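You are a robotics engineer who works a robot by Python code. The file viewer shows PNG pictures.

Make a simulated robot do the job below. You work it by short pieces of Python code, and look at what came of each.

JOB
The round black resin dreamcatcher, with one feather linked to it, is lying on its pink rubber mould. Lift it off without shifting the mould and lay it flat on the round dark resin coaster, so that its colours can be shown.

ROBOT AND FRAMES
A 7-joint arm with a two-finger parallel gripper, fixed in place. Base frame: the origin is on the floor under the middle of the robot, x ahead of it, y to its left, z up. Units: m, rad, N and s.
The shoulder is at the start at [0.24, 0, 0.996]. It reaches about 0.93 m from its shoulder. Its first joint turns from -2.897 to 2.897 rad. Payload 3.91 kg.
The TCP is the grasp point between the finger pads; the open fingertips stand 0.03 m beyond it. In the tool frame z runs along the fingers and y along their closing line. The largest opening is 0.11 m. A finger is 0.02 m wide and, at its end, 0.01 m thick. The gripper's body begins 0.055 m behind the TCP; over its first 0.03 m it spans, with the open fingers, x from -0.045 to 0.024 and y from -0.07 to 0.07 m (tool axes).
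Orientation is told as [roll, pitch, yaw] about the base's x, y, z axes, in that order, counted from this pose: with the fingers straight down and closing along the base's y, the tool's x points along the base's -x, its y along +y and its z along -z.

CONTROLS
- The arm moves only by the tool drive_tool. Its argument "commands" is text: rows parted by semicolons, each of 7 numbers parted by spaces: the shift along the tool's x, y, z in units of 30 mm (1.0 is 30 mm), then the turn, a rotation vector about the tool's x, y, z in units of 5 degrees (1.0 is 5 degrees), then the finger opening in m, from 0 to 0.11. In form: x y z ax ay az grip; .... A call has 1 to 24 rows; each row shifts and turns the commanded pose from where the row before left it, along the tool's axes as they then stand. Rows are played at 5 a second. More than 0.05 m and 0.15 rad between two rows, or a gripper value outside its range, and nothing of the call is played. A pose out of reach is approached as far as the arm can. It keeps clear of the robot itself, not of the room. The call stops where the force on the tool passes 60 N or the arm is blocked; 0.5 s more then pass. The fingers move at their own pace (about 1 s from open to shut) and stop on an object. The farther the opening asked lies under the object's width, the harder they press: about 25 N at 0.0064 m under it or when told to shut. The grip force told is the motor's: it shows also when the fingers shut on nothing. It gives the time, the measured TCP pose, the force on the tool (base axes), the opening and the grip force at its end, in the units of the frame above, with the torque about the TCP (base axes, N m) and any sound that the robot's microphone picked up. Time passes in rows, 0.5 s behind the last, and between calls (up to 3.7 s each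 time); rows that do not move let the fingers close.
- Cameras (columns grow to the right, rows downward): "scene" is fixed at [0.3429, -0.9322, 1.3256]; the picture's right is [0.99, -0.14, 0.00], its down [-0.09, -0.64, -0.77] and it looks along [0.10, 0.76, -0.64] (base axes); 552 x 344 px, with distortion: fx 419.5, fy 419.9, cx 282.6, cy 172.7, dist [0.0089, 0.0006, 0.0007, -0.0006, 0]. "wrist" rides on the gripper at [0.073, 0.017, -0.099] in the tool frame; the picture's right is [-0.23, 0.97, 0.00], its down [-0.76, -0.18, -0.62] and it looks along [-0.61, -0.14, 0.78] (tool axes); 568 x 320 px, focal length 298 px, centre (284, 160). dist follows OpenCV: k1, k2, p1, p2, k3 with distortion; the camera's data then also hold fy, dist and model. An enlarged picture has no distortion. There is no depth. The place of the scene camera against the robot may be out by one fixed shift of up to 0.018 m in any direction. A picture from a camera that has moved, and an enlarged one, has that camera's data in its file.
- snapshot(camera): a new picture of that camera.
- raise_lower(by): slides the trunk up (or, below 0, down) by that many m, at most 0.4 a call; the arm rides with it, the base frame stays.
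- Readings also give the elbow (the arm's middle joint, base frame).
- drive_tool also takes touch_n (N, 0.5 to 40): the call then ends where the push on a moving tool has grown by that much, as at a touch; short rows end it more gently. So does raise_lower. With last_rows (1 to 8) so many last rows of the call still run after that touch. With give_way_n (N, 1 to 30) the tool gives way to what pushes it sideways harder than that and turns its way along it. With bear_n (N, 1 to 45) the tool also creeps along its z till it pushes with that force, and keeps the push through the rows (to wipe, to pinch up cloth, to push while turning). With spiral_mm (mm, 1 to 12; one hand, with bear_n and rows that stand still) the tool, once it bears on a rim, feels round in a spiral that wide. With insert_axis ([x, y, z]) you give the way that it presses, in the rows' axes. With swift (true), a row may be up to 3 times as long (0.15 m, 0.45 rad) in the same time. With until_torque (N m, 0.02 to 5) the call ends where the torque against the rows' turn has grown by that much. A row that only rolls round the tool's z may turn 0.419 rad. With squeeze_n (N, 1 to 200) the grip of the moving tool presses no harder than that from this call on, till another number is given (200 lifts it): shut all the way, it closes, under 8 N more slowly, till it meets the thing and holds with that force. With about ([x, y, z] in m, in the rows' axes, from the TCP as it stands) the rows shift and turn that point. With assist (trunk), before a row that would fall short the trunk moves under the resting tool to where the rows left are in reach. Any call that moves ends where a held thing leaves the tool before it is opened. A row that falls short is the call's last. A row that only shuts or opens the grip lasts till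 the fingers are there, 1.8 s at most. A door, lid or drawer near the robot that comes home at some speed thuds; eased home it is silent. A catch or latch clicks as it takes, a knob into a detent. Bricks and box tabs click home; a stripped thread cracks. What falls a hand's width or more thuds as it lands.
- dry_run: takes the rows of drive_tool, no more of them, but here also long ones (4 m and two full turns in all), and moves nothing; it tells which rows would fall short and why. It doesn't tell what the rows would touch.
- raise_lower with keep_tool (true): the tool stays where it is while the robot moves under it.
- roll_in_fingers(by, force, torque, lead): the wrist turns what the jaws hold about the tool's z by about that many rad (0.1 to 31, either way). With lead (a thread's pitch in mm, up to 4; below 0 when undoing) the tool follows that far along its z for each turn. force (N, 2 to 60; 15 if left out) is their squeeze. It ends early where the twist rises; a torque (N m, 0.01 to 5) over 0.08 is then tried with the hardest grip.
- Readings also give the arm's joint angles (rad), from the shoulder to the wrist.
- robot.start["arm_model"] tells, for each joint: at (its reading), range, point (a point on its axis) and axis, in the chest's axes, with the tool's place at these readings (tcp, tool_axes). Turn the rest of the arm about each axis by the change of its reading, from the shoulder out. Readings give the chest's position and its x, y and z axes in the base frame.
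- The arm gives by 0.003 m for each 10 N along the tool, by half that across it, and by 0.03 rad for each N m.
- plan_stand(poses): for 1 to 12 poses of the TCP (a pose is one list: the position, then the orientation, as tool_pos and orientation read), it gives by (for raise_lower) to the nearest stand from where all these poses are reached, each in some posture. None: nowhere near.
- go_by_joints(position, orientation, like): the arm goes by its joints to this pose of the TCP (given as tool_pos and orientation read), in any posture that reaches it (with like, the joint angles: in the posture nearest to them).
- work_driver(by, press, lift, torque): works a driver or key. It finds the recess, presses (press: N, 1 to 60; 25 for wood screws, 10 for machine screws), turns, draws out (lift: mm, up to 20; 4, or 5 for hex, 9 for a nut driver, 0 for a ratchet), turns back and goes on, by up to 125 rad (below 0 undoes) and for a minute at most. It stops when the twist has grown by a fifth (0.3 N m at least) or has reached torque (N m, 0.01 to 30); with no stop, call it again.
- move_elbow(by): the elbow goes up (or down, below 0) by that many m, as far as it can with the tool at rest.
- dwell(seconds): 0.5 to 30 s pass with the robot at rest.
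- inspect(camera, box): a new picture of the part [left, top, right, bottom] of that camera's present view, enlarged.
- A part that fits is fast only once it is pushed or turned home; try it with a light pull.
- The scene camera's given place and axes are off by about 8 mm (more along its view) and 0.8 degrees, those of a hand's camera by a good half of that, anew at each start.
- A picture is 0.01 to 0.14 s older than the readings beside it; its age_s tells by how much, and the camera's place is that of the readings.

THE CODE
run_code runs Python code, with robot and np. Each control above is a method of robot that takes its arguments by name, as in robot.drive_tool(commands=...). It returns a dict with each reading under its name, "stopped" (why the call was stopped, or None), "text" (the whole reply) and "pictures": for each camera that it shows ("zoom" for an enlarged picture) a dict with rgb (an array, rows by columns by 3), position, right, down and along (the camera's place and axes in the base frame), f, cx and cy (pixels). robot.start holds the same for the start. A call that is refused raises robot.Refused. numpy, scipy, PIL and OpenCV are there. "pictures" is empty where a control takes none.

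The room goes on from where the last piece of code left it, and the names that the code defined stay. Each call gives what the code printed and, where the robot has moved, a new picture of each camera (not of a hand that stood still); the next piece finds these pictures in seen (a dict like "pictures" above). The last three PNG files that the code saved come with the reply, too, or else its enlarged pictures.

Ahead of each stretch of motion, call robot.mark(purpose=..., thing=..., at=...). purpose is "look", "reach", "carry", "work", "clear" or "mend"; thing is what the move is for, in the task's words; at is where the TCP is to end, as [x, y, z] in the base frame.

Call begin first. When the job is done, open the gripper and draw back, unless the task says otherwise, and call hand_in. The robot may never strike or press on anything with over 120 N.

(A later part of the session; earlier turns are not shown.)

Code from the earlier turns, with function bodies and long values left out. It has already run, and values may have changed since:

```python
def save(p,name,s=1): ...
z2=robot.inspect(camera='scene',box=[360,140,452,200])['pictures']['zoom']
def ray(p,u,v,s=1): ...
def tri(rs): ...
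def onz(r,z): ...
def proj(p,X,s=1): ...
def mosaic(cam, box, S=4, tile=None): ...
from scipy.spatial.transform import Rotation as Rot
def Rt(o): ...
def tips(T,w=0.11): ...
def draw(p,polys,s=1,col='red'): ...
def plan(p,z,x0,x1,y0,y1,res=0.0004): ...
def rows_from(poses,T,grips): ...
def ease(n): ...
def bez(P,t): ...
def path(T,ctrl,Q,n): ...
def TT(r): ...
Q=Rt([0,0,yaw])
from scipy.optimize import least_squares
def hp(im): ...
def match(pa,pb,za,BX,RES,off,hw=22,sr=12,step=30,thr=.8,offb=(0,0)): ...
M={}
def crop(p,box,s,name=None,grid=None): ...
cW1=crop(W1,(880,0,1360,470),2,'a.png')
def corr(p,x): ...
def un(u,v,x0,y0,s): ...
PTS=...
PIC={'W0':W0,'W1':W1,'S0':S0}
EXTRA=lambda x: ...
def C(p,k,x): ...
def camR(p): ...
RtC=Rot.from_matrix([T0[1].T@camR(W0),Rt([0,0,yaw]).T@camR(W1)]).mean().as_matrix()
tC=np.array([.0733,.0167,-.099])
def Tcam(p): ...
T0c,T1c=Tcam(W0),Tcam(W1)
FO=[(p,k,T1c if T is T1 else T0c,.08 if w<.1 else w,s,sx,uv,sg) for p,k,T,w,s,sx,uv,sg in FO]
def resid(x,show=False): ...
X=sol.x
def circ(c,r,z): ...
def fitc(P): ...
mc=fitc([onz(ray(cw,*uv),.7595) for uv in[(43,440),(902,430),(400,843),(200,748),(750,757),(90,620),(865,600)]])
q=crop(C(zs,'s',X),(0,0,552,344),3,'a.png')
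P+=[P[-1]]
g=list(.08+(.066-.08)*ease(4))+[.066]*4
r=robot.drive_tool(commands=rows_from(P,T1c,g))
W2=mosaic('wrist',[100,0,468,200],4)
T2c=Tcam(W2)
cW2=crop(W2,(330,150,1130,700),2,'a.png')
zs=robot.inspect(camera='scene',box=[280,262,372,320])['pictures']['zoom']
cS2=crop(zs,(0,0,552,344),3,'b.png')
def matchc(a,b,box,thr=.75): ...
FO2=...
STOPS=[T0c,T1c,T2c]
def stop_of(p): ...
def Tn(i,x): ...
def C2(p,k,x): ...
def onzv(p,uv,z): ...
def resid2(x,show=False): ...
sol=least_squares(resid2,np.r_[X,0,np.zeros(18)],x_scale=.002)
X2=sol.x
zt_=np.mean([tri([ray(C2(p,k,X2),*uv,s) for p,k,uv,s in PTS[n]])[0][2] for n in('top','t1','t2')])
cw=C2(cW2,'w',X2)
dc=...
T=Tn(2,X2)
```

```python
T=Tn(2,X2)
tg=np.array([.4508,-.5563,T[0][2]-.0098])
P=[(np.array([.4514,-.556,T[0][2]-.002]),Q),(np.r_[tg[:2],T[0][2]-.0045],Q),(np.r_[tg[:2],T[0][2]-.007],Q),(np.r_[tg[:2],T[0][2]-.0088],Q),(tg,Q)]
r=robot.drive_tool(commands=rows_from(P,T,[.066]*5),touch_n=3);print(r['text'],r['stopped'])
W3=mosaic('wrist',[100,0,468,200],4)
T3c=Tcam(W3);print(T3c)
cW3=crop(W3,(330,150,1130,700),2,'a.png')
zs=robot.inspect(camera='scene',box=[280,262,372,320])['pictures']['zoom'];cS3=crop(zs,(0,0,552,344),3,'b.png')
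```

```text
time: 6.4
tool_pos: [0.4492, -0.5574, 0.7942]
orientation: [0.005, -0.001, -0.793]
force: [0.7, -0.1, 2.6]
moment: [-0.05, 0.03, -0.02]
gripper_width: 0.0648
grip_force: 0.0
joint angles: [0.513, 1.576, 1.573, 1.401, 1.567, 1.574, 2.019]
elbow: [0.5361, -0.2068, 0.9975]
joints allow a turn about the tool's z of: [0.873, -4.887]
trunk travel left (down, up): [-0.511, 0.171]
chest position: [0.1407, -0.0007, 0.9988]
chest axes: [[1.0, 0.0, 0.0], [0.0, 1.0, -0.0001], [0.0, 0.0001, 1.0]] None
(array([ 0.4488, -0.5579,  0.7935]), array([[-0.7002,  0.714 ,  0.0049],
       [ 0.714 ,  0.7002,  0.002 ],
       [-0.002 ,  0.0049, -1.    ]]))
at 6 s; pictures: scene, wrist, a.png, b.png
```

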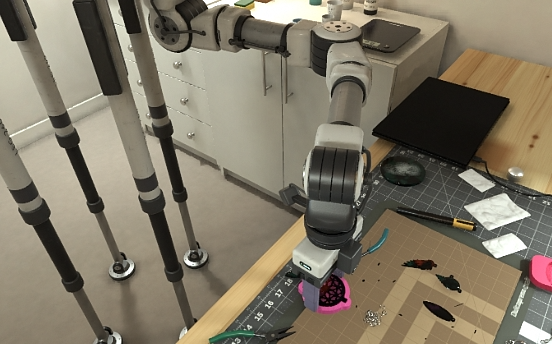

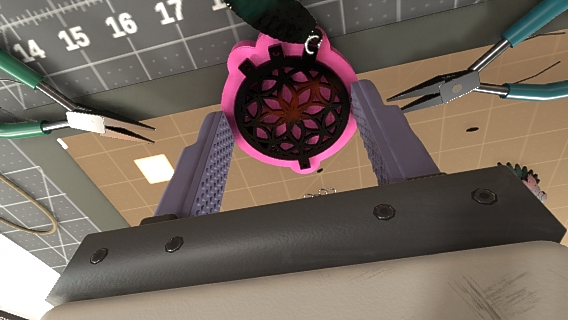

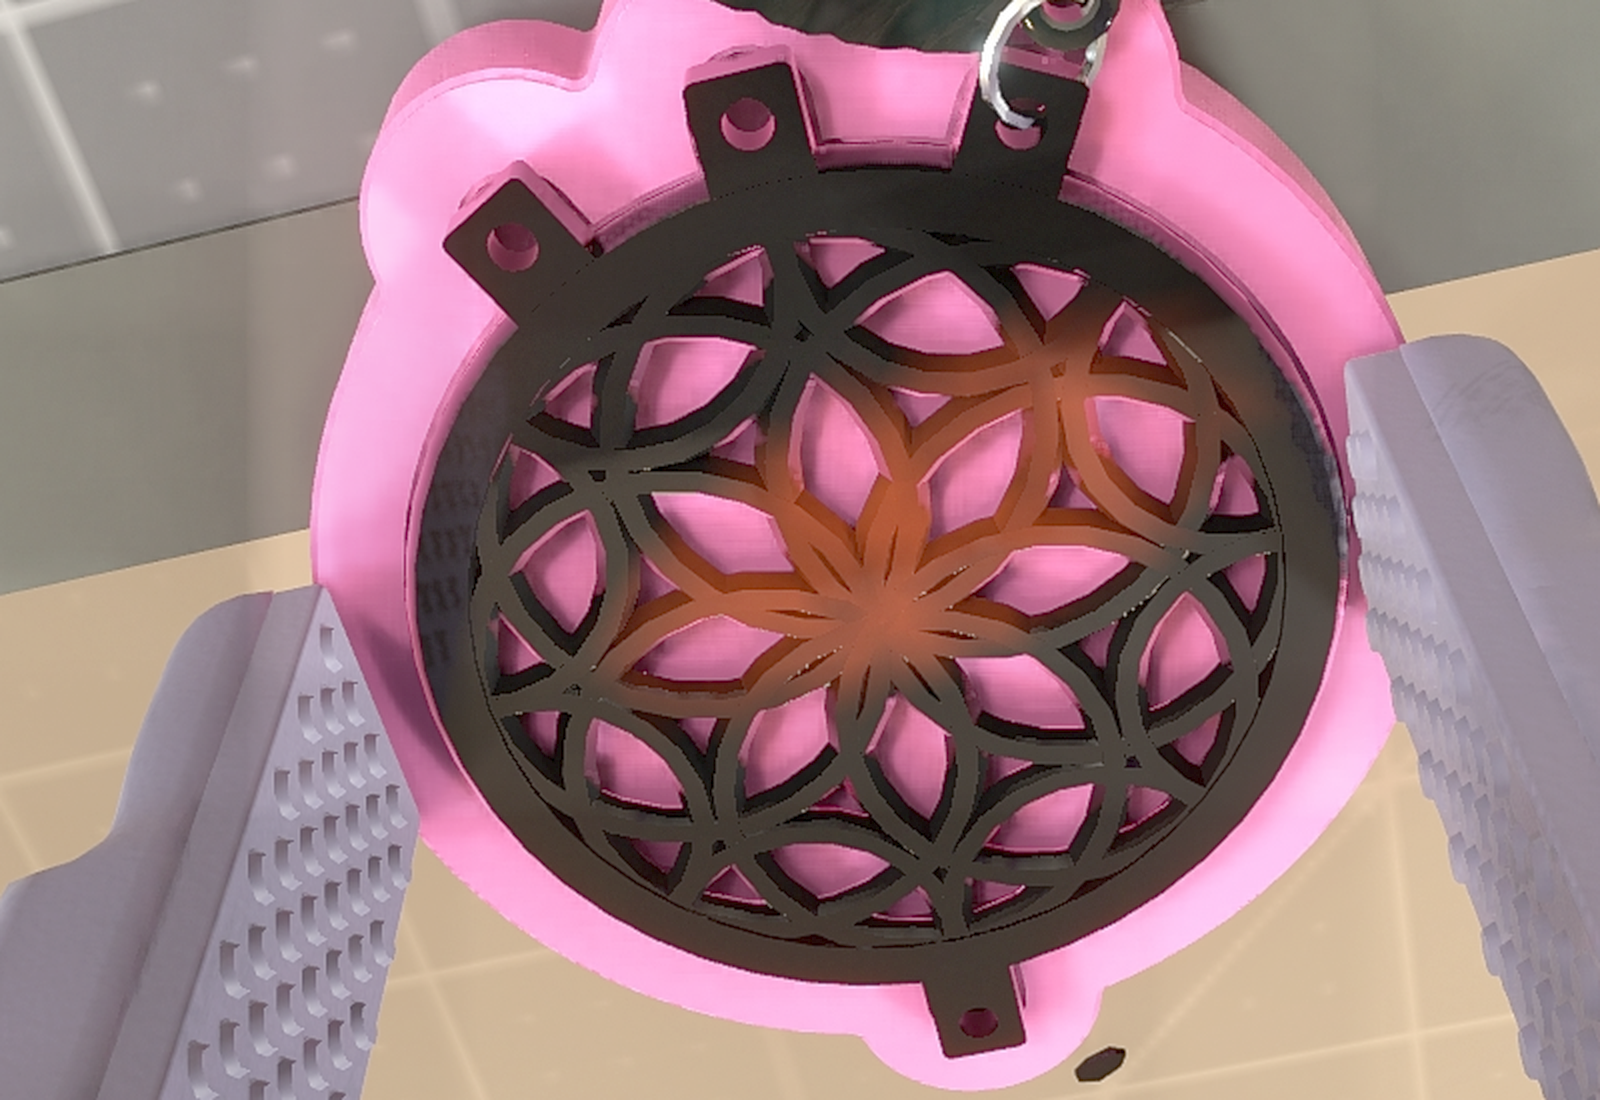

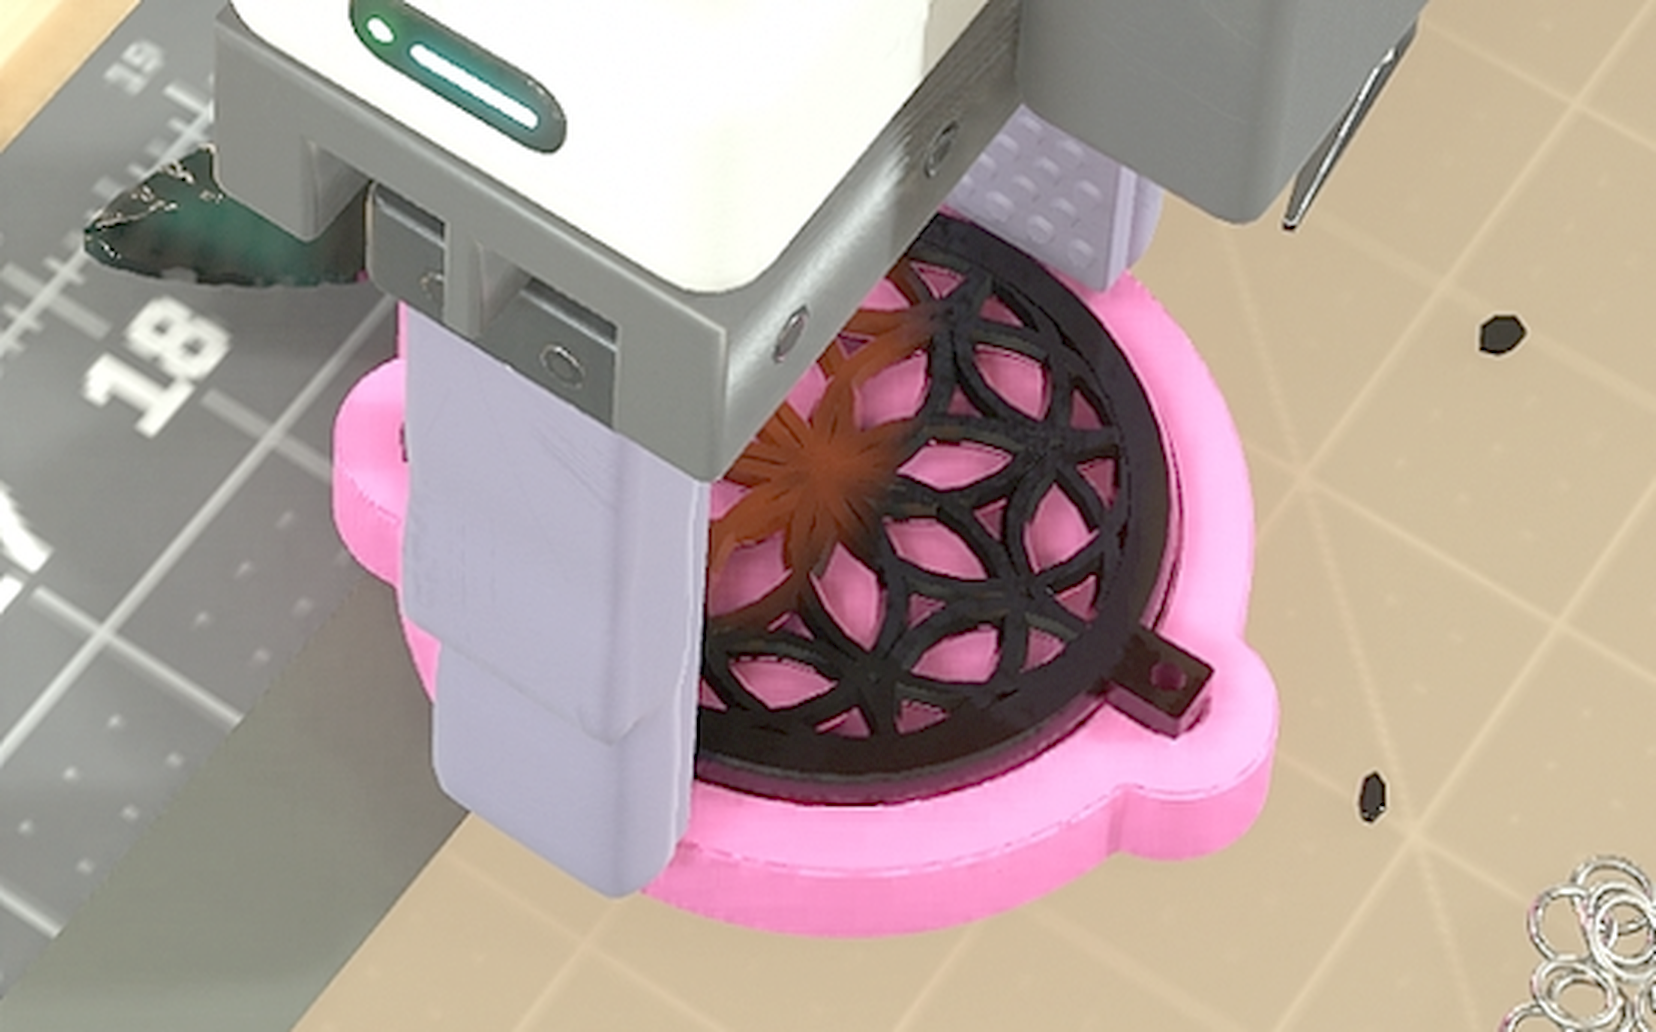

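```python
STOPS=[T0c,T1c,T2c,T3c];PIC['W3']=W3
for b in('W1','S0','W0','W2'): M['W3',b]=matchc('W3',b,(.3,.65,-.7,-.4))
FO2=FO2[:5]+[(cS3,'s',T3c,.065,1,-1,(1107,293),4)]
for n,uv in(('centre',(884,618)),('top',(978,1021)),('t1',(513,247)),('t2',(748,124))): PTS[n]=PTS[n][:4]+[(cW3,'w',uv,1)]
import inspect as _i
def resid3(x,show=False):
    r=list(x[:3]/[.003,.003,.006])+list(x[3:6]/.005)+list(x[6:9]/.01)+list(x[9:12]/.01)
    zt=x[12];hwid,tz=x[13:15]
    r+=[(hwid-.01)/.001,(tz-.03)/.0003]+list(x[15:18]/.005)+list((x[18:].reshape(-1,6)/([.0005]*3+[.002]*3)).ravel())
    for (a,b),L in M.items():
        if not L: continue
        L=np.array(L);e=(onzv(C2(PIC[a],a[0],x),L[:,0],zt)-onzv(C2(PIC[b],b[0],x),L[:,1],zt))[:,:2]
        e=e.ravel()/.0004;r+=list(0.6*e/(1+e*e)**.4)
    for p,k,T,w,s,sx,uv,sg in FO+FO2:
        i=[T is S for S in STOPS].index(True);T=Tn(i,x)
        e=proj(C2(p,k,x),T[0]+T[1]@np.array([sx*hwid,s*(w+x[15+min(i,2)])/2,tz]))-uv
        if show and k=='s': print('finger',i,k,e)
        r+=list(e/sg)
    for n,L in PTS.items():
        if n=='centre': continue
        rs=[ray(C2(p,k,x),*uv,s) for p,k,uv,s in L];Y,e=tri(rs)
        for o,d in rs: r+=list(np.cross(Y-o,d)/.0001)
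        if show: print(n,Y,np.array(e)*1e3)
    return np.array(r)
sol=least_squares(resid3,np.r_[X2,np.zeros(6)],x_scale=.002);X3=sol.x
print(X3);resid3(X3,True)
H={n:tri([ray(C2(p,k,X3),*uv,s) for p,k,uv,s in PTS[n]])[0] for n in('top','t1','t2')}
cen=(H['top']+H['t2'])/2
T=Tn(3,X3);print(T,cen,T[1].T@(cen-T[0]))
d=robot.dwell(seconds=0.5);print(d['text'])
za=robot.inspect(camera='wrist',box=[195,100,290,154])['pictures']['zoom'];crop(za,(0,0,568,320),2,'a.png')
zb=robot.inspect(camera='wrist',box=[305,72,400,126])['pictures']['zoom'];crop(zb,(0,0,568,320),2,'b.png')
crop(zs,(290,30,420,130),8,'c.png');
```

```text
[-0.0028  0.0036 -0.0096  0.0019  0.0032  0.0039 -0.0045  0.0025 -0.0016
  0.0037 -0.007   0.0122  0.7516  0.0099  0.03    0.0017  0.0037  0.0017
  0.0002  0.0002 -0.0001  0.001  -0.0009  0.0005 -0.0006 -0.0001  0.0007
 -0.0001  0.0013 -0.0006 -0.0001 -0.0004 -0.0002 -0.0004  0.0007  0.0006
  0.0005  0.0003 -0.0003  0.0006 -0.0005  0.0009]
finger 1 s [-0.5164 -1.6364]
finger 1 s [7.5345 1.1083]
finger 0 s [0.1764 0.3424]
finger 0 s [-1.6102 -1.3858]
finger 2 s [ 0.4384 -1.903 ]
finger 3 s [-0.634   1.2645]
top [ 0.4752 -0.5811  0.7651] [0.1229 0.0706 0.0708 0.0183 0.0351]
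t1 [ 0.4189 -0.5463  0.7653] [0.0165 0.0269 0.0182 0.0133 0.0308]
t2 [ 0.4271 -0.5331  0.765 ] [0.0513 0.0543 0.0842 0.0234 0.0501]
(array([ 0.4493, -0.5576,  0.7931]), array([[-0.7008,  0.7133,  0.0054],
       [ 0.7133,  0.7008,  0.0026],
       [-0.0019,  0.0057, -1.    ]])) [ 0.4512 -0.5571  0.7651] [-0.0009  0.0016  0.028 ]
time: 6.9
tool_pos: [0.4492, -0.5574, 0.7941]
orientation: [0.004, -0.001, -0.793]
force: [0.4, 0.2, 2.8]
mean force: [0.15, 0.24, 2.13]
moment: [-0.03, 0.03, 0.02]
gripper_width: 0.0648
grip_force: 0.1
joint angles: [0.513, 1.576, 1.573, 1.401, 1.567, 1.573, 2.019]
elbow: [0.5361, -0.2068, 0.9975]
trunk travel left (down, up): [-0.511, 0.171]
chest position: [0.1406, -0.0007, 0.9988]
chest axes: [[1.0, 0.0, 0.0001], [0.0, 1.0, -0.0002], [-0.0001, 0.0002, 1.0]]
at 7 s; pictures: scene, wrist, a.png, b.png, c.png
```

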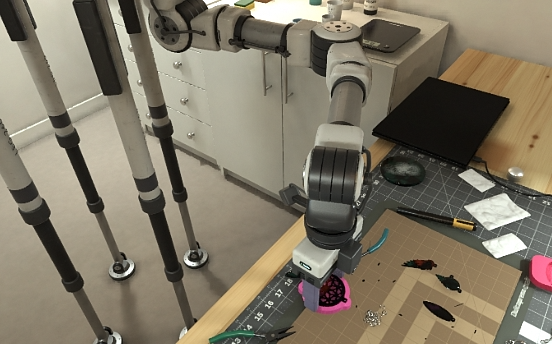

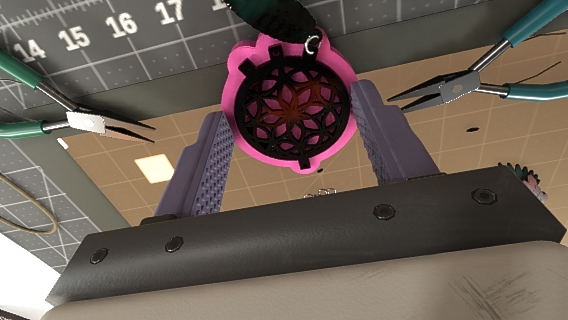

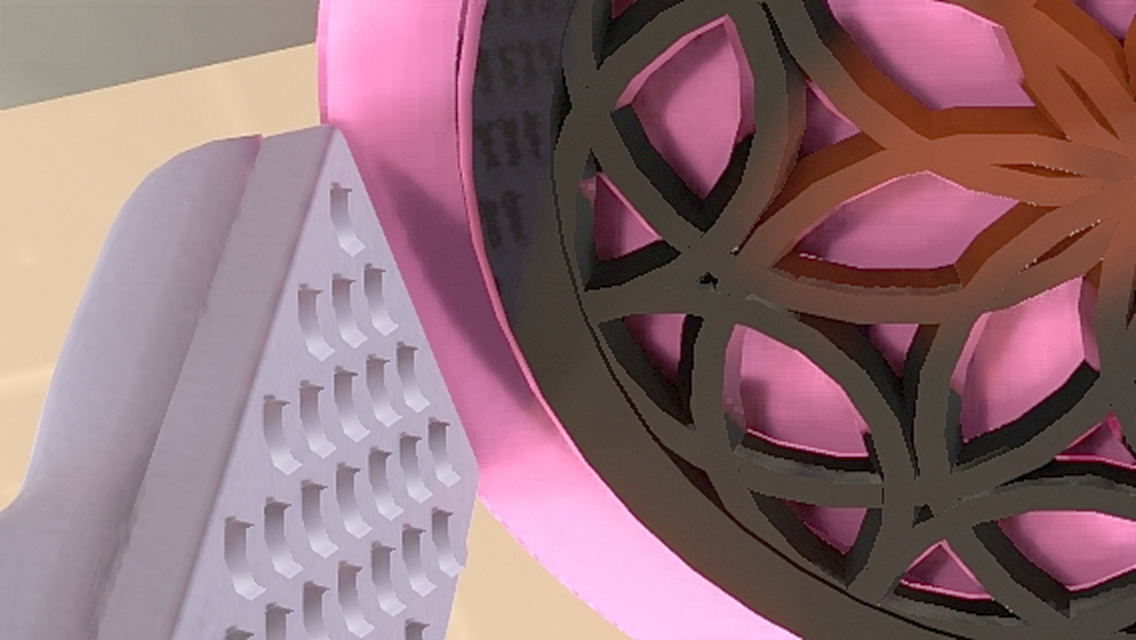

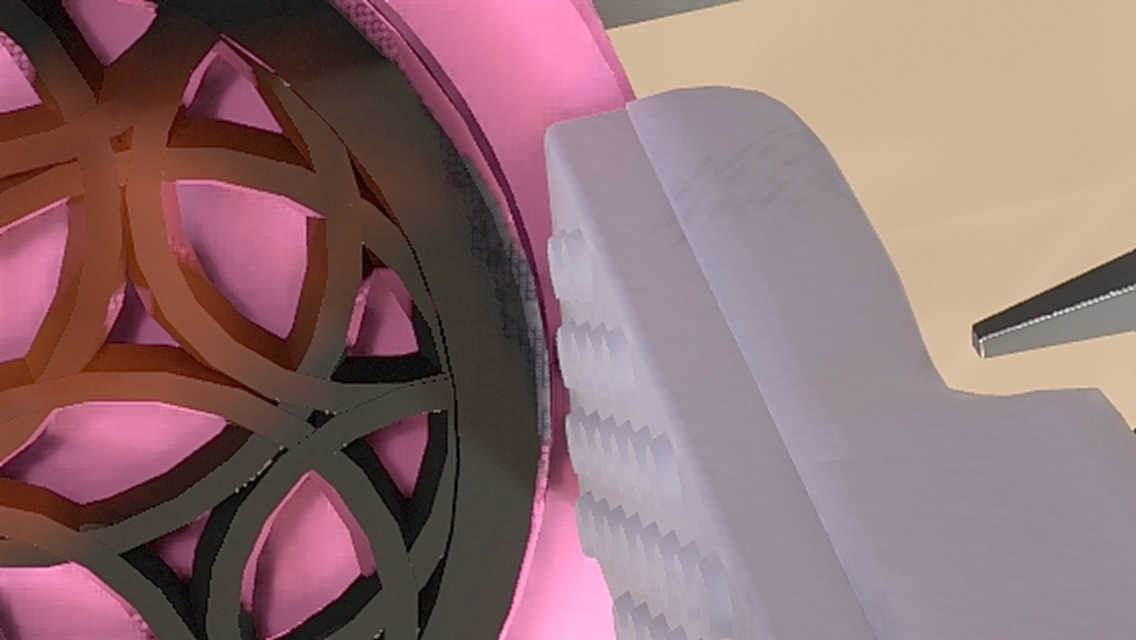

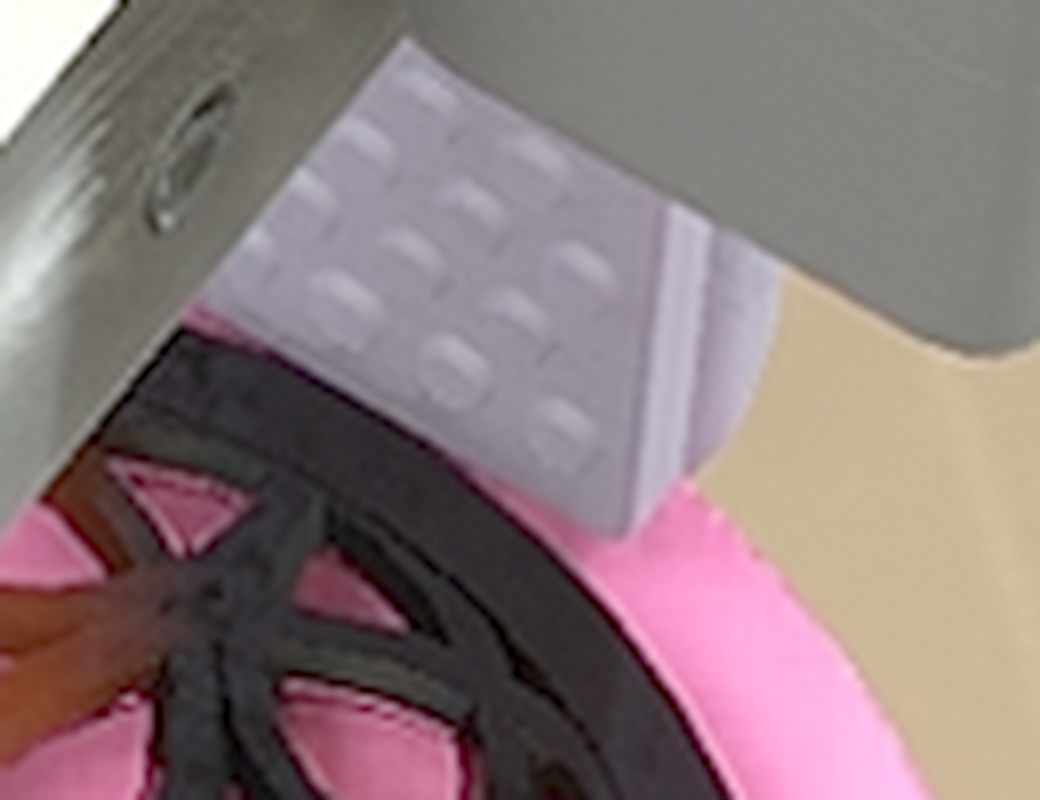

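```python
cw=C2(cW3,'w',X3)
dc=fitc([onz(ray(cw,*uv),.7651) for uv in[(415,580),(1340,570),(860,982),(640,914),(1200,845),(480,790),(1310,695),(880,168),(1170,262)]]);print(dc,T[1].T@(np.r_[dc[0][:2],.7651]-T[0]))
a=onz(ray(cw,516,178),.7651);print([(h,proj(cw,a-[0,0,h])) for h in(.003,.004)])
off=T[1].T@(np.r_[dc[0][:2],.7651]-T[0])
dy=(off[1]+.0016)/2
r=robot.drive_tool(commands=f'0 0 {-.0011/.03:.4f} 0 0 0 0.066; 0 {dy*.3/.03:.4f} 0 0 0 0 0.066; 0 {dy*.7/.03:.4f} 0 0 0 0 0.066; 0 0 0 0 0 0 0.066; 0 0 0 0 0 0 0.066');print(r['text'])
W4=mosaic('wrist',[100,0,468,200],4)
T4c=Tcam(W4);print(T4c)
cW4=crop(W4,(330,150,1130,700),2,'a.png')
zs4=robot.inspect(camera='scene',box=[280,262,372,320])['pictures']['zoom'];crop(zs4,(290,30,420,130),8,'c.png');
```

```text
(array([ 0.4506, -0.5564,  0.0297]), np.float64(0.0007334805093128227)) [-0.      0.0016  0.028 ]
[(0.003, array([520.4757, 159.8256])), (0.004, array([521.9343, 153.9028]))]
time: 8.0
tool_pos: [0.4512, -0.5565, 0.7954]
orientation: [0.007, 0.0, -0.791]
force: [-0.6, 0.5, 0.5]
mean force: [0.39, 0.16, 0.07]
moment: [-0.02, 0.0, -0.01]
gripper_width: 0.0649
grip_force: 0.1
joint angles: [0.506, 1.578, 1.573, 1.408, 1.567, 1.576, 2.019]
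elbow: [0.5389, -0.2041, 0.9993]
joints allow a turn about the tool's z of: [0.873, -4.887]
trunk travel left (down, up): [-0.511, 0.171]
chest position: [0.1407, -0.0008, 0.9987]
chest axes: [[1.0, 0.0, 0.0], [0.0, 1.0, 0.0], [0.0, 0.0, 1.0]]
(array([ 0.4509, -0.5545,  0.7945]), array([[-0.6994,  0.7147,  0.0075],
       [ 0.7147,  0.6994,  0.0029],
       [-0.0031,  0.0074, -1.    ]]))
at 8 s; pictures: scene, wrist, a.png, c.png
```

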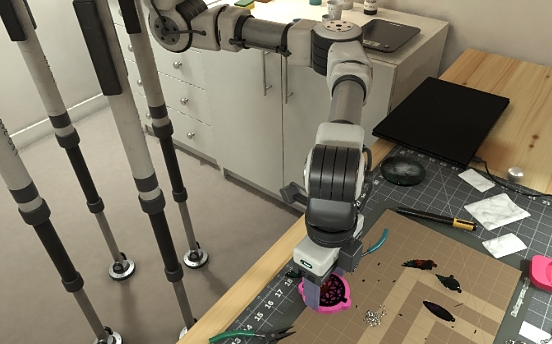

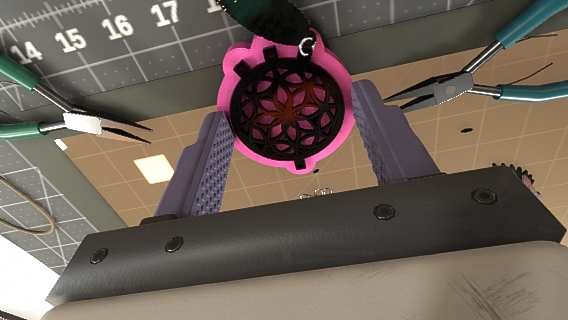

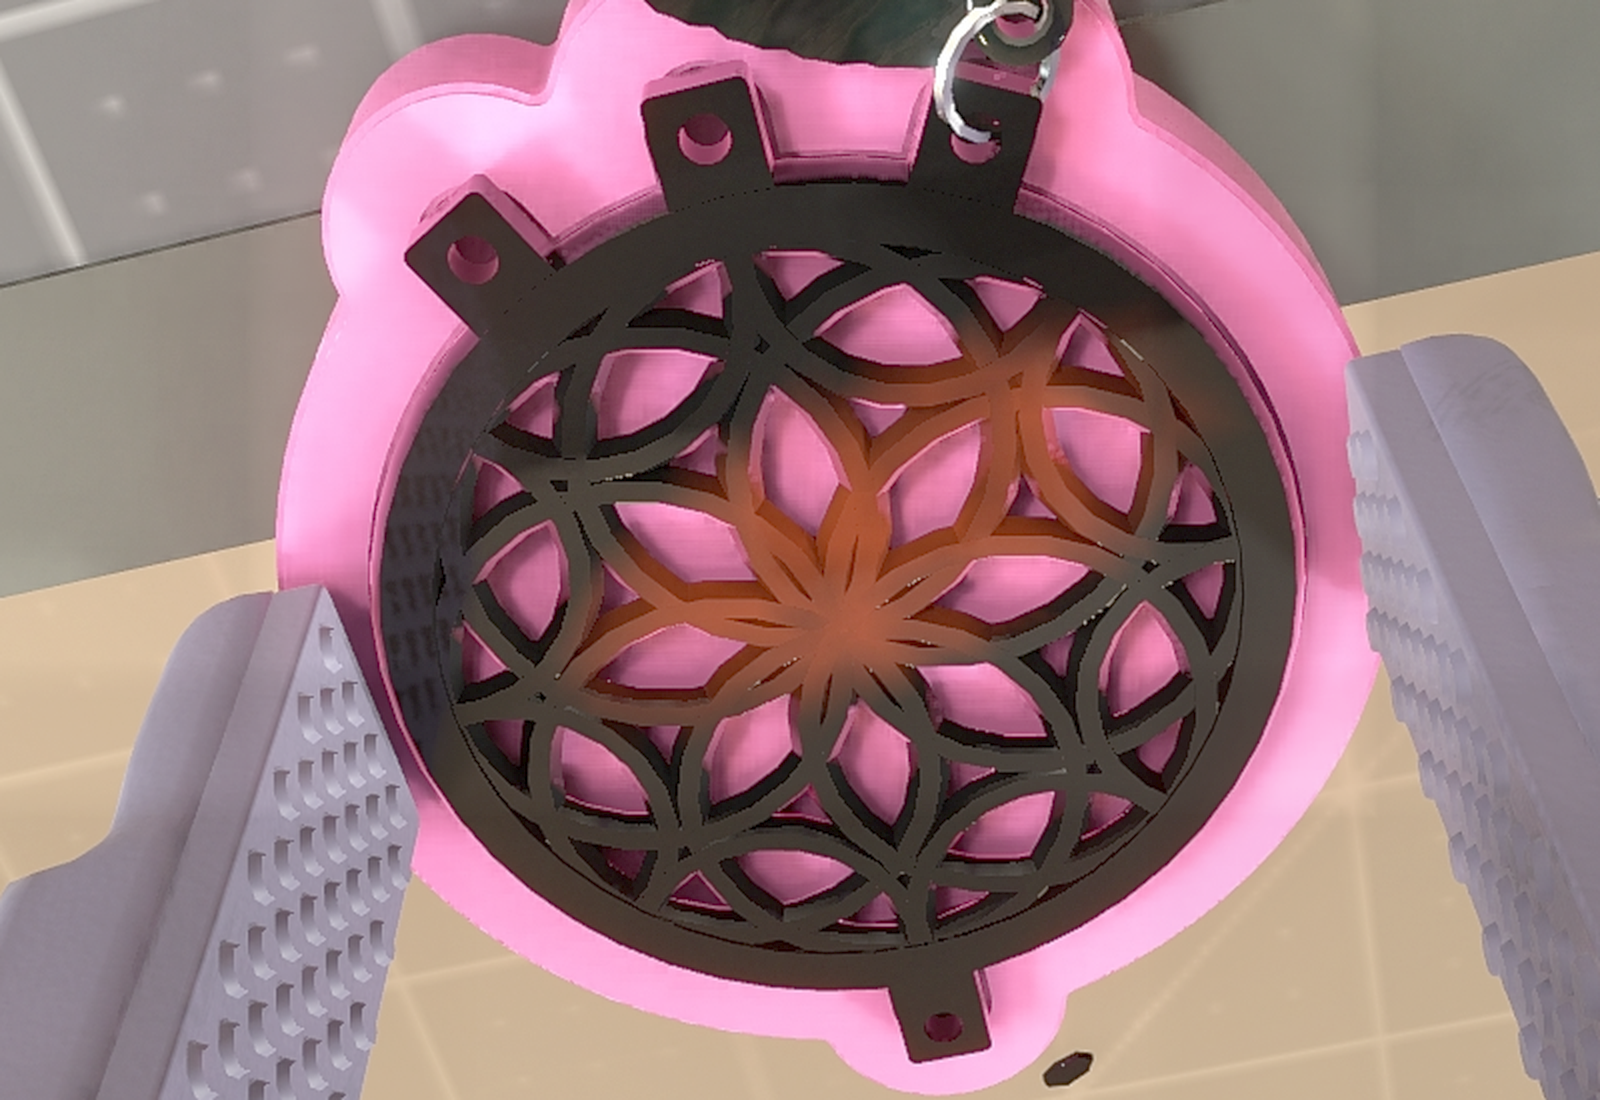

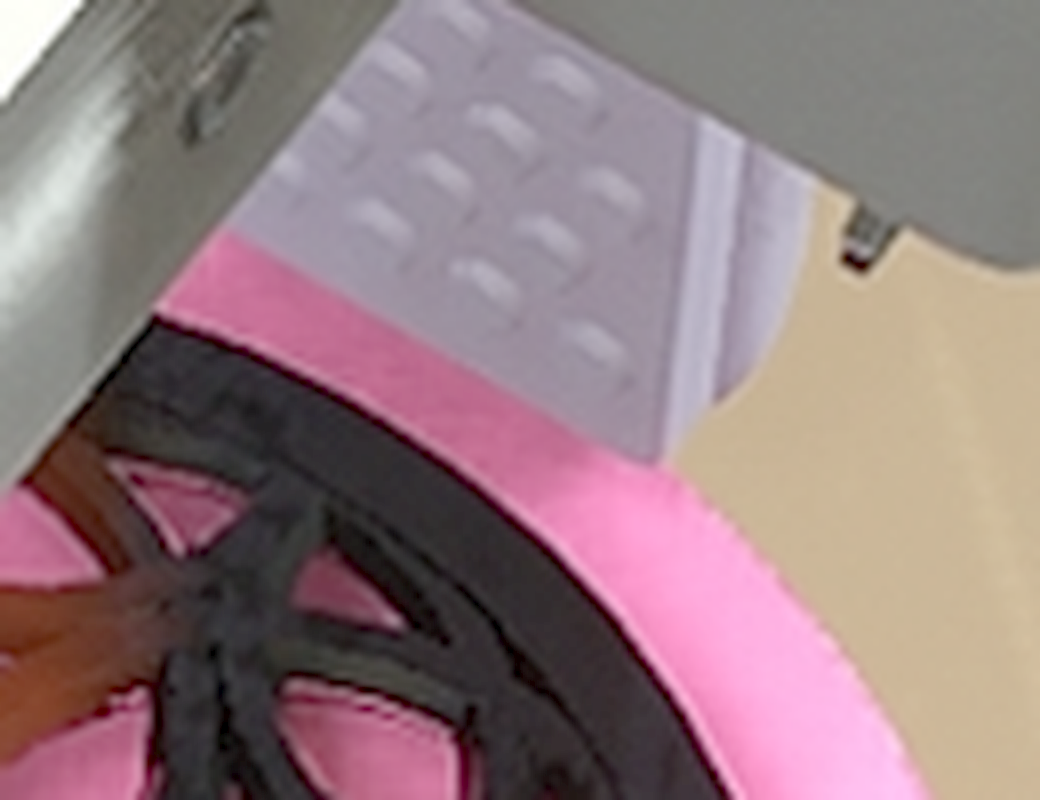

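```python
STOPS=[T0c,T1c,T2c,T3c,T4c];PIC['W4']=W4
for b in('W1','S0','W3','W2'): M['W4',b]=matchc('W4',b,(.3,.65,-.7,-.4))
print({k:len(v) for k,v in M.items()})
cS4=crop(zs4,(290,30,420,130),8);cS3b=crop(zs,(290,30,420,130),8)
FO2=FO2[:5]+[(cS3b,'s',T3c,.065,1,-1,(626,545),8),(cS4,'s',T4c,.065,1,-1,(659,470),8)]
for n,uv in(('top',(943,1026)),('t1',(473,261)),('t2',(705,139))): PTS[n]=PTS[n][:5]+[(cW4,'w',uv,1)]
sol=least_squares(resid3,np.r_[X3,np.zeros(6)],x_scale=.002);X4=sol.x
resid3(X4,True)
H={n:tri([ray(C2(p,k,X4),*uv,s) for p,k,uv,s in PTS[n]])[0] for n in('top','t1','t2')}
cen=(H['top']+H['t2'])/2
for i in(3,4):
    T=Tn(i,X4);print(T,cen,T[1].T@(cen-T[0]),[ (T[0]+T[1]@[0,s*.033,.03])[2] for s in(-1,1)])
print(X4[:18])
```

```text
{('W0', 'W1'): 61, ('W0', 'S0'): 56, ('W1', 'S0'): 33, ('W2', 'W1'): 15, ('W2', 'S0'): 18, ('W2', 'W0'): 16, ('W3', 'W1'): 7, ('W3', 'S0'): 9, ('W3', 'W0'): 9, ('W3', 'W2'): 12, ('W4', 'W1'): 7, ('W4', 'S0'): 11, ('W4', 'W3'): 19, ('W4', 'W2'): 13}
finger 1 s [-0.4607 -1.6352]
finger 1 s [7.2766 1.0157]
finger 0 s [0.1046 0.3907]
finger 0 s [-1.7721 -1.3317]
finger 2 s [-0.2604 -1.7969]
finger 3 s [3.0683 1.0741]
finger 4 s [ 0.6131 -1.5498]
top [ 0.4753 -0.5809  0.7653] [0.1367 0.0645 0.0606 0.0141 0.0342 0.0415]
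t1 [ 0.419  -0.5461  0.7654] [0.0167 0.0301 0.0237 0.0126 0.024  0.0267]
t2 [ 0.4272 -0.5329  0.7652] [0.0542 0.0409 0.0954 0.0375 0.0292 0.0629]
(array([ 0.4493, -0.5574,  0.7932]), array([[-0.7007,  0.7134,  0.0057],
       [ 0.7135,  0.7007,  0.0026],
       [-0.0021,  0.0059, -1.    ]])) [ 0.4512 -0.5569  0.7652] [-0.001   0.0016  0.028 ] [np.float64(0.7630490358009978), np.float64(0.7634367985056736)]
(array([ 0.4508, -0.5551,  0.7941]), array([[-0.7004,  0.7137,  0.0064],
       [ 0.7137,  0.7004,  0.003 ],
       [-0.0024,  0.0067, -1.    ]])) [ 0.4512 -0.5569  0.7652] [-0.0015 -0.0011  0.0289] [np.float64(0.7638618312688353), np.float64(0.7643021029903037)]
[-0.0028  0.0036 -0.0094  0.0022  0.0035  0.0037 -0.0047  0.0023 -0.0012
  0.0035 -0.0066  0.0121  0.7518  0.0098  0.03    0.0016  0.0037  0.0016]
at 8 s; pictures: none, as the robot has not moved
```

```python
r=robot.drive_tool(commands=f'0 {-.0005/.03:.4f} {.0005/.03:.4f} 0.06 0 0 0.066; 0 0 0 0 0 0 0.0; 0 0 0 0 0 0 0; 0 0 0 0 0 0 0',squeeze_n=12);print(r['text'])
W5=mosaic('wrist',[100,0,468,200],4)
T5c=Tcam(W5);print(T5c)
cW5=crop(W5,(330,0,1130,700),2,'a.png')
zs5=robot.inspect(camera='scene',box=[280,262,372,320])['pictures']['zoom'];cS5=crop(zs5,(0,0,552,344),3,'b.png');
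```

```text
time: 9.7
tool_pos: [0.4509, -0.5554, 0.7933]
orientation: [-0.005, 0.0, -0.791]
force: [-0.2, 0.3, -0.1]
mean force: [0.08, 0.1, 0.34]
moment: [0.0, 0.0, 0.01]
gripper_width: 0.06
grip_force: 11.6
joint angles: [0.501, 1.574, 1.571, 1.414, 1.566, 1.569, 2.019]
elbow: [0.5368, -0.2032, 0.9994]
joints allow a turn about the tool's z of: [0.873, -5.061]
trunk travel left (down, up): [-0.511, 0.171]
chest position: [0.1407, -0.0008, 0.9987]
chest axes: [[1.0, 0.0, 0.0], [0.0, 1.0, 0.0], [0.0, 0.0, 1.0]]
(array([ 0.4508, -0.5546,  0.7937]), array([[-0.7009,  0.7133, -0.0013],
       [ 0.7133,  0.7009, -0.0036],
       [-0.0016, -0.0035, -1.    ]]))
at 10 s; pictures: scene, wrist, a.png, b.png
```

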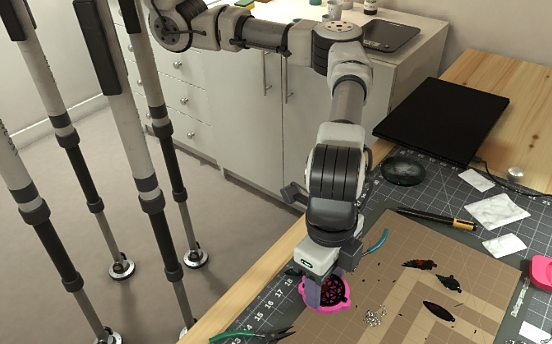

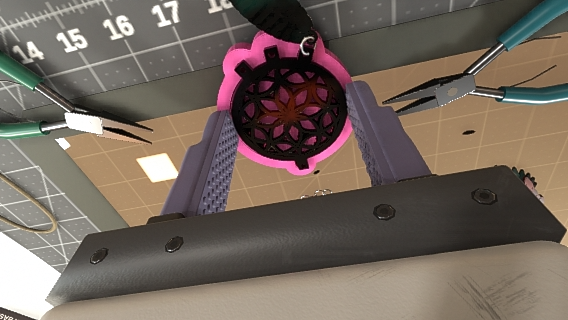

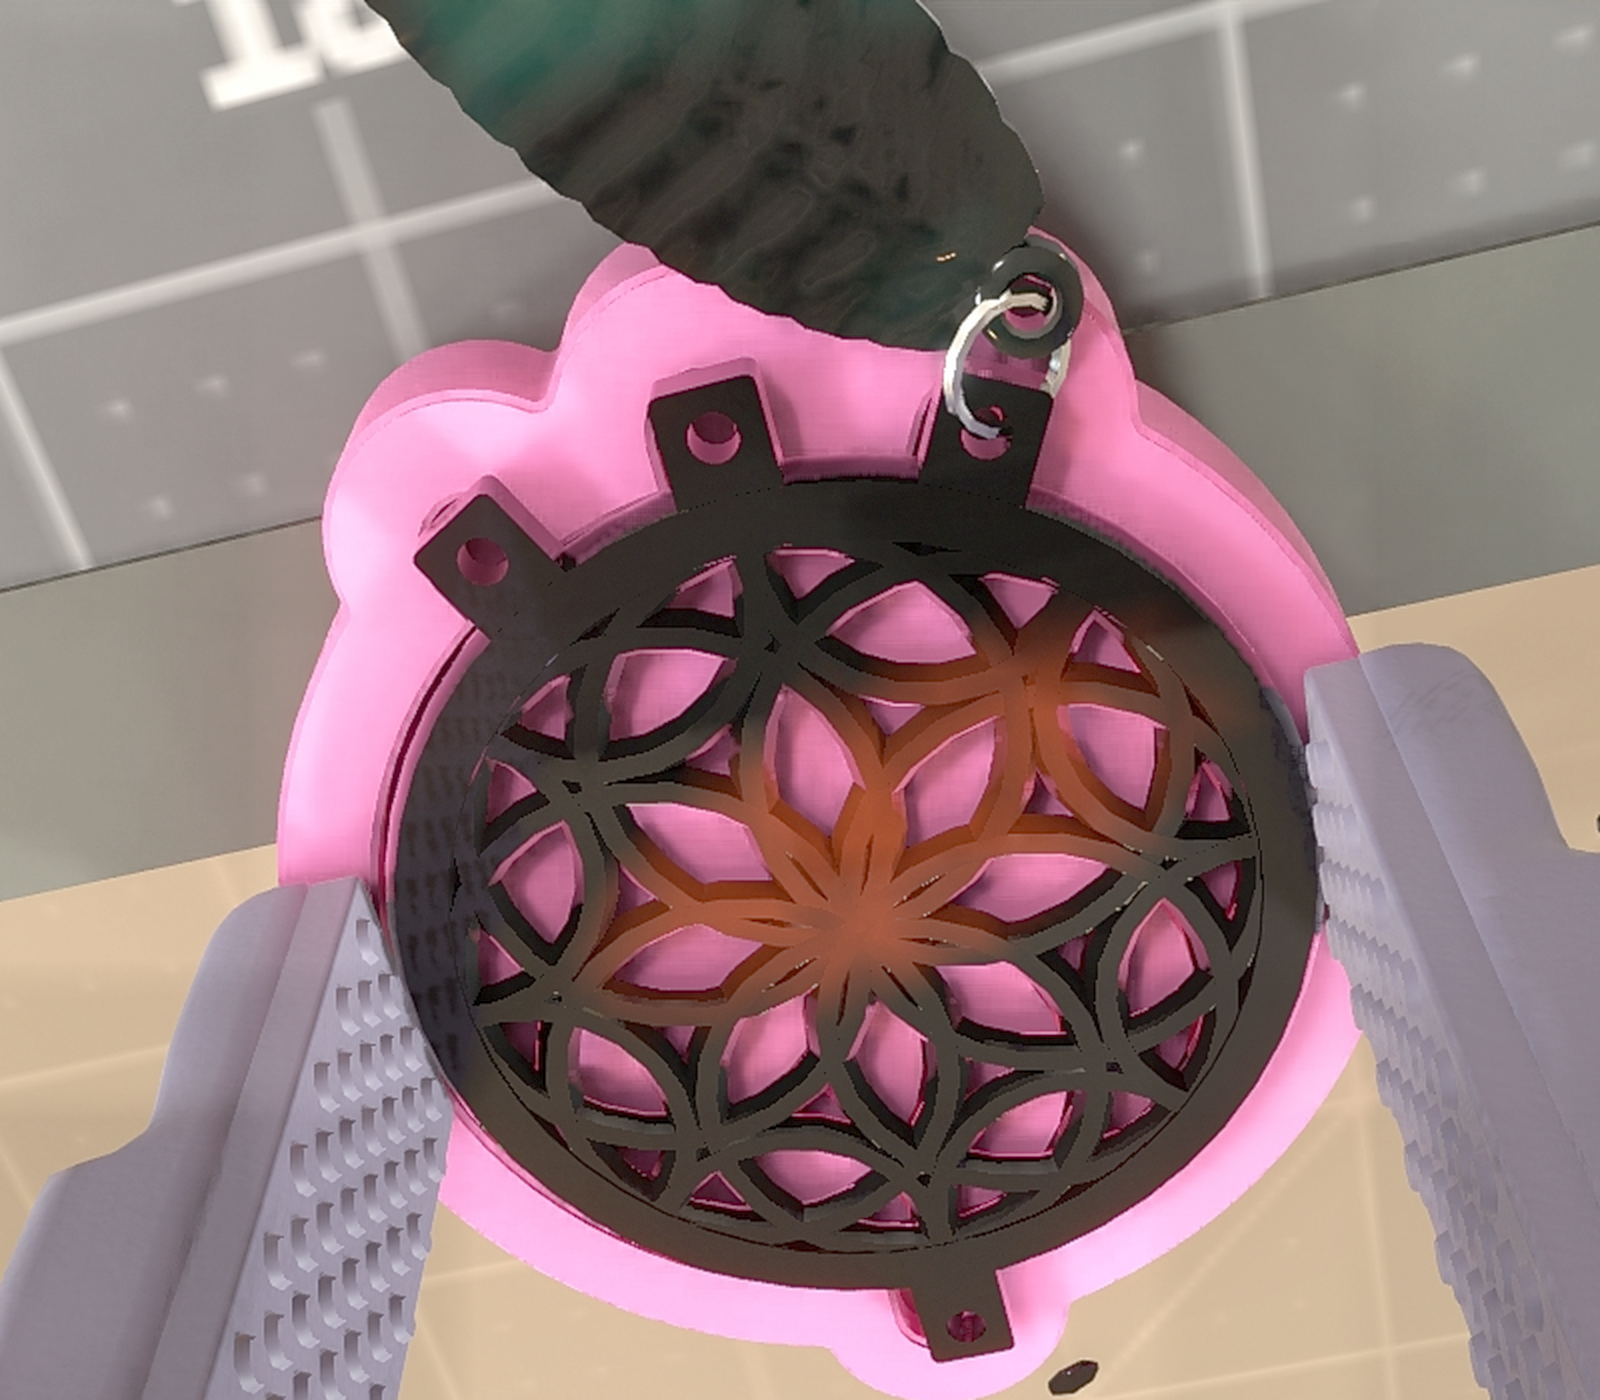

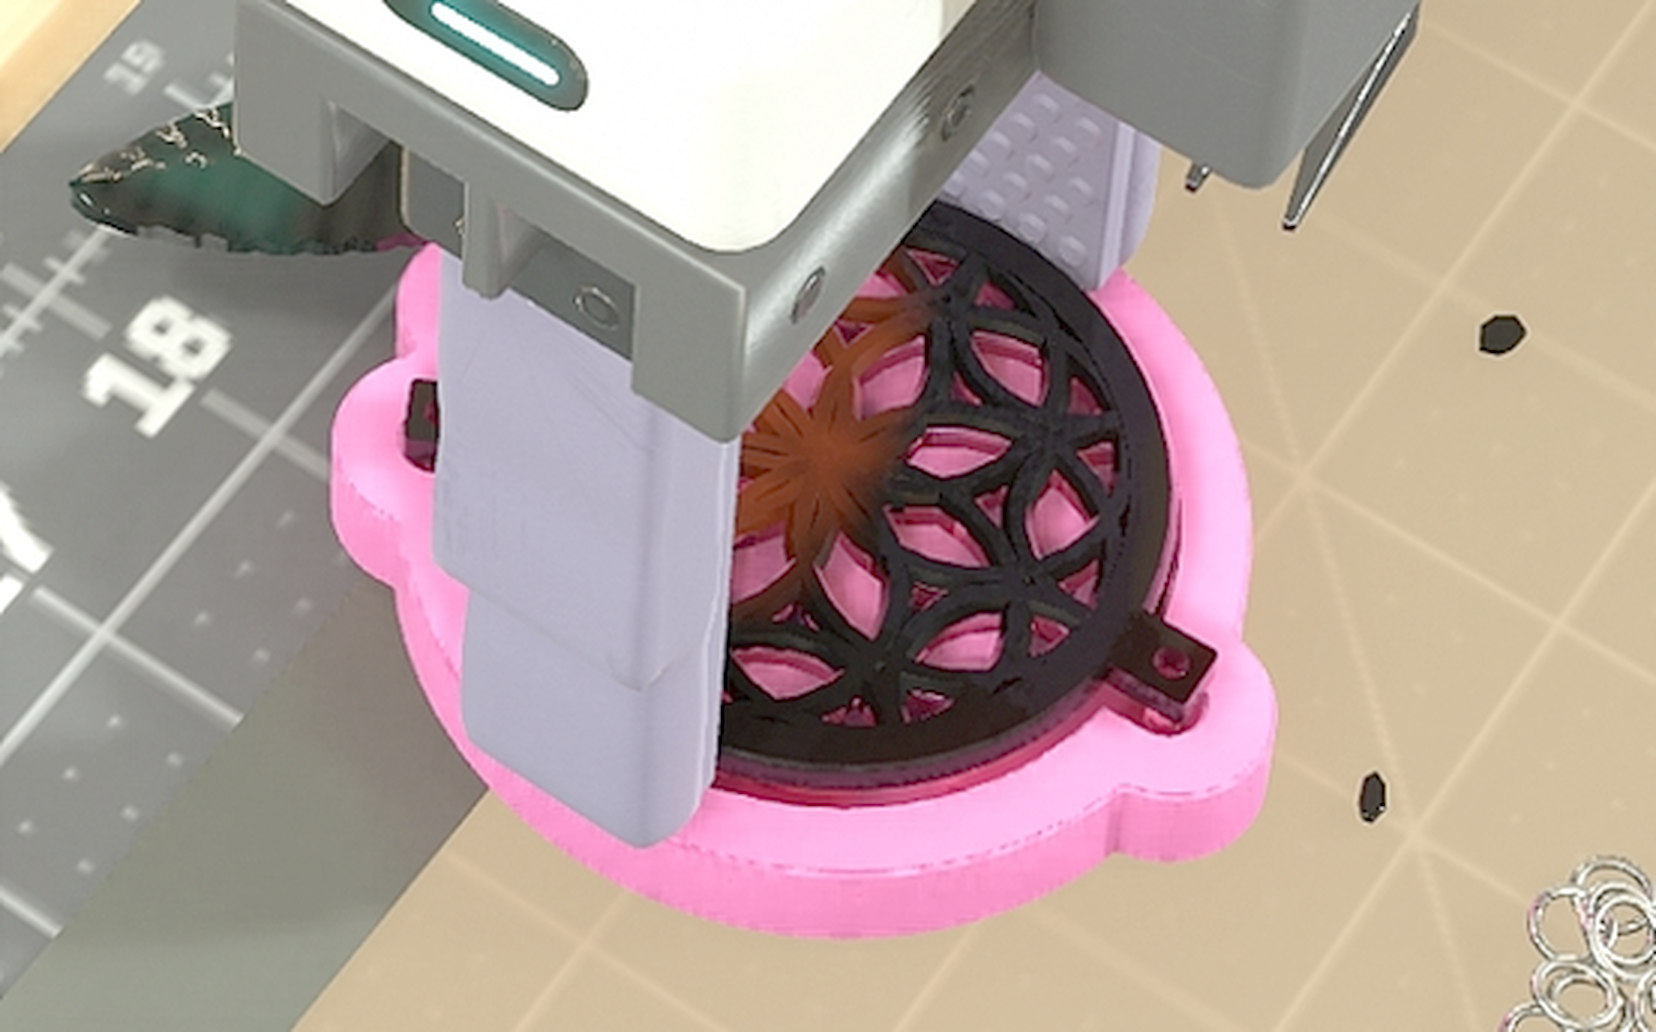

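```python
cz=C2(z2,'s',X4)
top=[(253,320),(290,236),(390,190),(500,186),(620,209),(720,262),(783,365),(760,445),(690,492),(560,514),(440,497),(330,447),(272,388)]
for h in(.756,.758,.76): print(h,fitc([onz(ray(cz,*uv,2),h) for uv in top]))
print('bottom',fitc([onz(ray(cz,*uv,2),.751) for uv in[(270,410),(320,463),(380,500),(450,525),(550,538),(650,530),(720,502),(765,455)]]))
a=onz(ray(cz,560,538,2),.751);print([(h,proj(cz,a+[0,0,h],2)) for h in(.005,.006,.007,.008)])
robot.mark(purpose='carry',thing='round black resin dreamcatcher',at=[.675,-.292,.79])
n=12;t=np.arange(1,n+1)/n;s=(t**3*(10-15*t+6*t*t)+t*t*(3-2*t))/2;dz=np.diff(np.r_[0,s])*.08
r=robot.drive_tool(commands='; '.join(f'0 0 {-d/.03:.4f} 0 0 0 0' for d in dz));print(r['text'])
W6=mosaic('wrist',[100,0,468,200],4)
T6c=Tcam(W6);print(T6c)
cW6=crop(W6,(330,0,1130,700),2,'a.png')
zs6=robot.inspect(camera='scene',box=[250,220,400,320])['pictures']['zoom'];cS6=crop(zs6,(0,0,552,344),3,'b.png');
```

```text
0.756 (array([ 0.6783, -0.285 ,  0.0481]), np.float64(0.0009793168759976226))
0.758 (array([ 0.6771, -0.2873,  0.048 ]), np.float64(0.0009758723084718687))
0.76 (array([ 0.6759, -0.2896,  0.0478]), np.float64(0.0009724277412499482))
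bottom (array([ 0.6777, -0.2864,  0.0477]), np.float64(0.0004354026574438022))
[(0.005, array([564.9795, 516.7968])), (0.006, array([565.9798, 512.5371])), (0.007, array([566.9817, 508.271 ])), (0.008, array([567.9851, 503.9985]))]
time: 12.4
tool_pos: [0.4515, -0.5569, 0.8749]
orientation: [-0.005, 0.0, -0.791]
force: [0.5, -0.4, 0.8]
moment: [0.0, -0.01, 0.01]
gripper_width: 0.06
grip_force: 11.6
joint angles: [0.515, 1.681, 1.489, 1.377, 1.477, 1.669, 2.032]
elbow: [0.5337, -0.2064, 1.0389]
joints allow a turn about the tool's z of: [0.873, -5.061]
trunk travel left (down, up): [-0.511, 0.171]
chest position: [0.1407, -0.0008, 0.9988]
chest axes: [[1.0, 0.0, 0.0], [0.0, 1.0, 0.0], [0.0, 0.0, 1.0]]
(array([ 0.4512, -0.558 ,  0.8749]), array([[-0.7005,  0.7136, -0.002 ],
       [ 0.7136,  0.7005, -0.0055],
       [-0.0025, -0.0053, -1.    ]]))
at 13 s; pictures: scene, wrist, a.png, b.png
```

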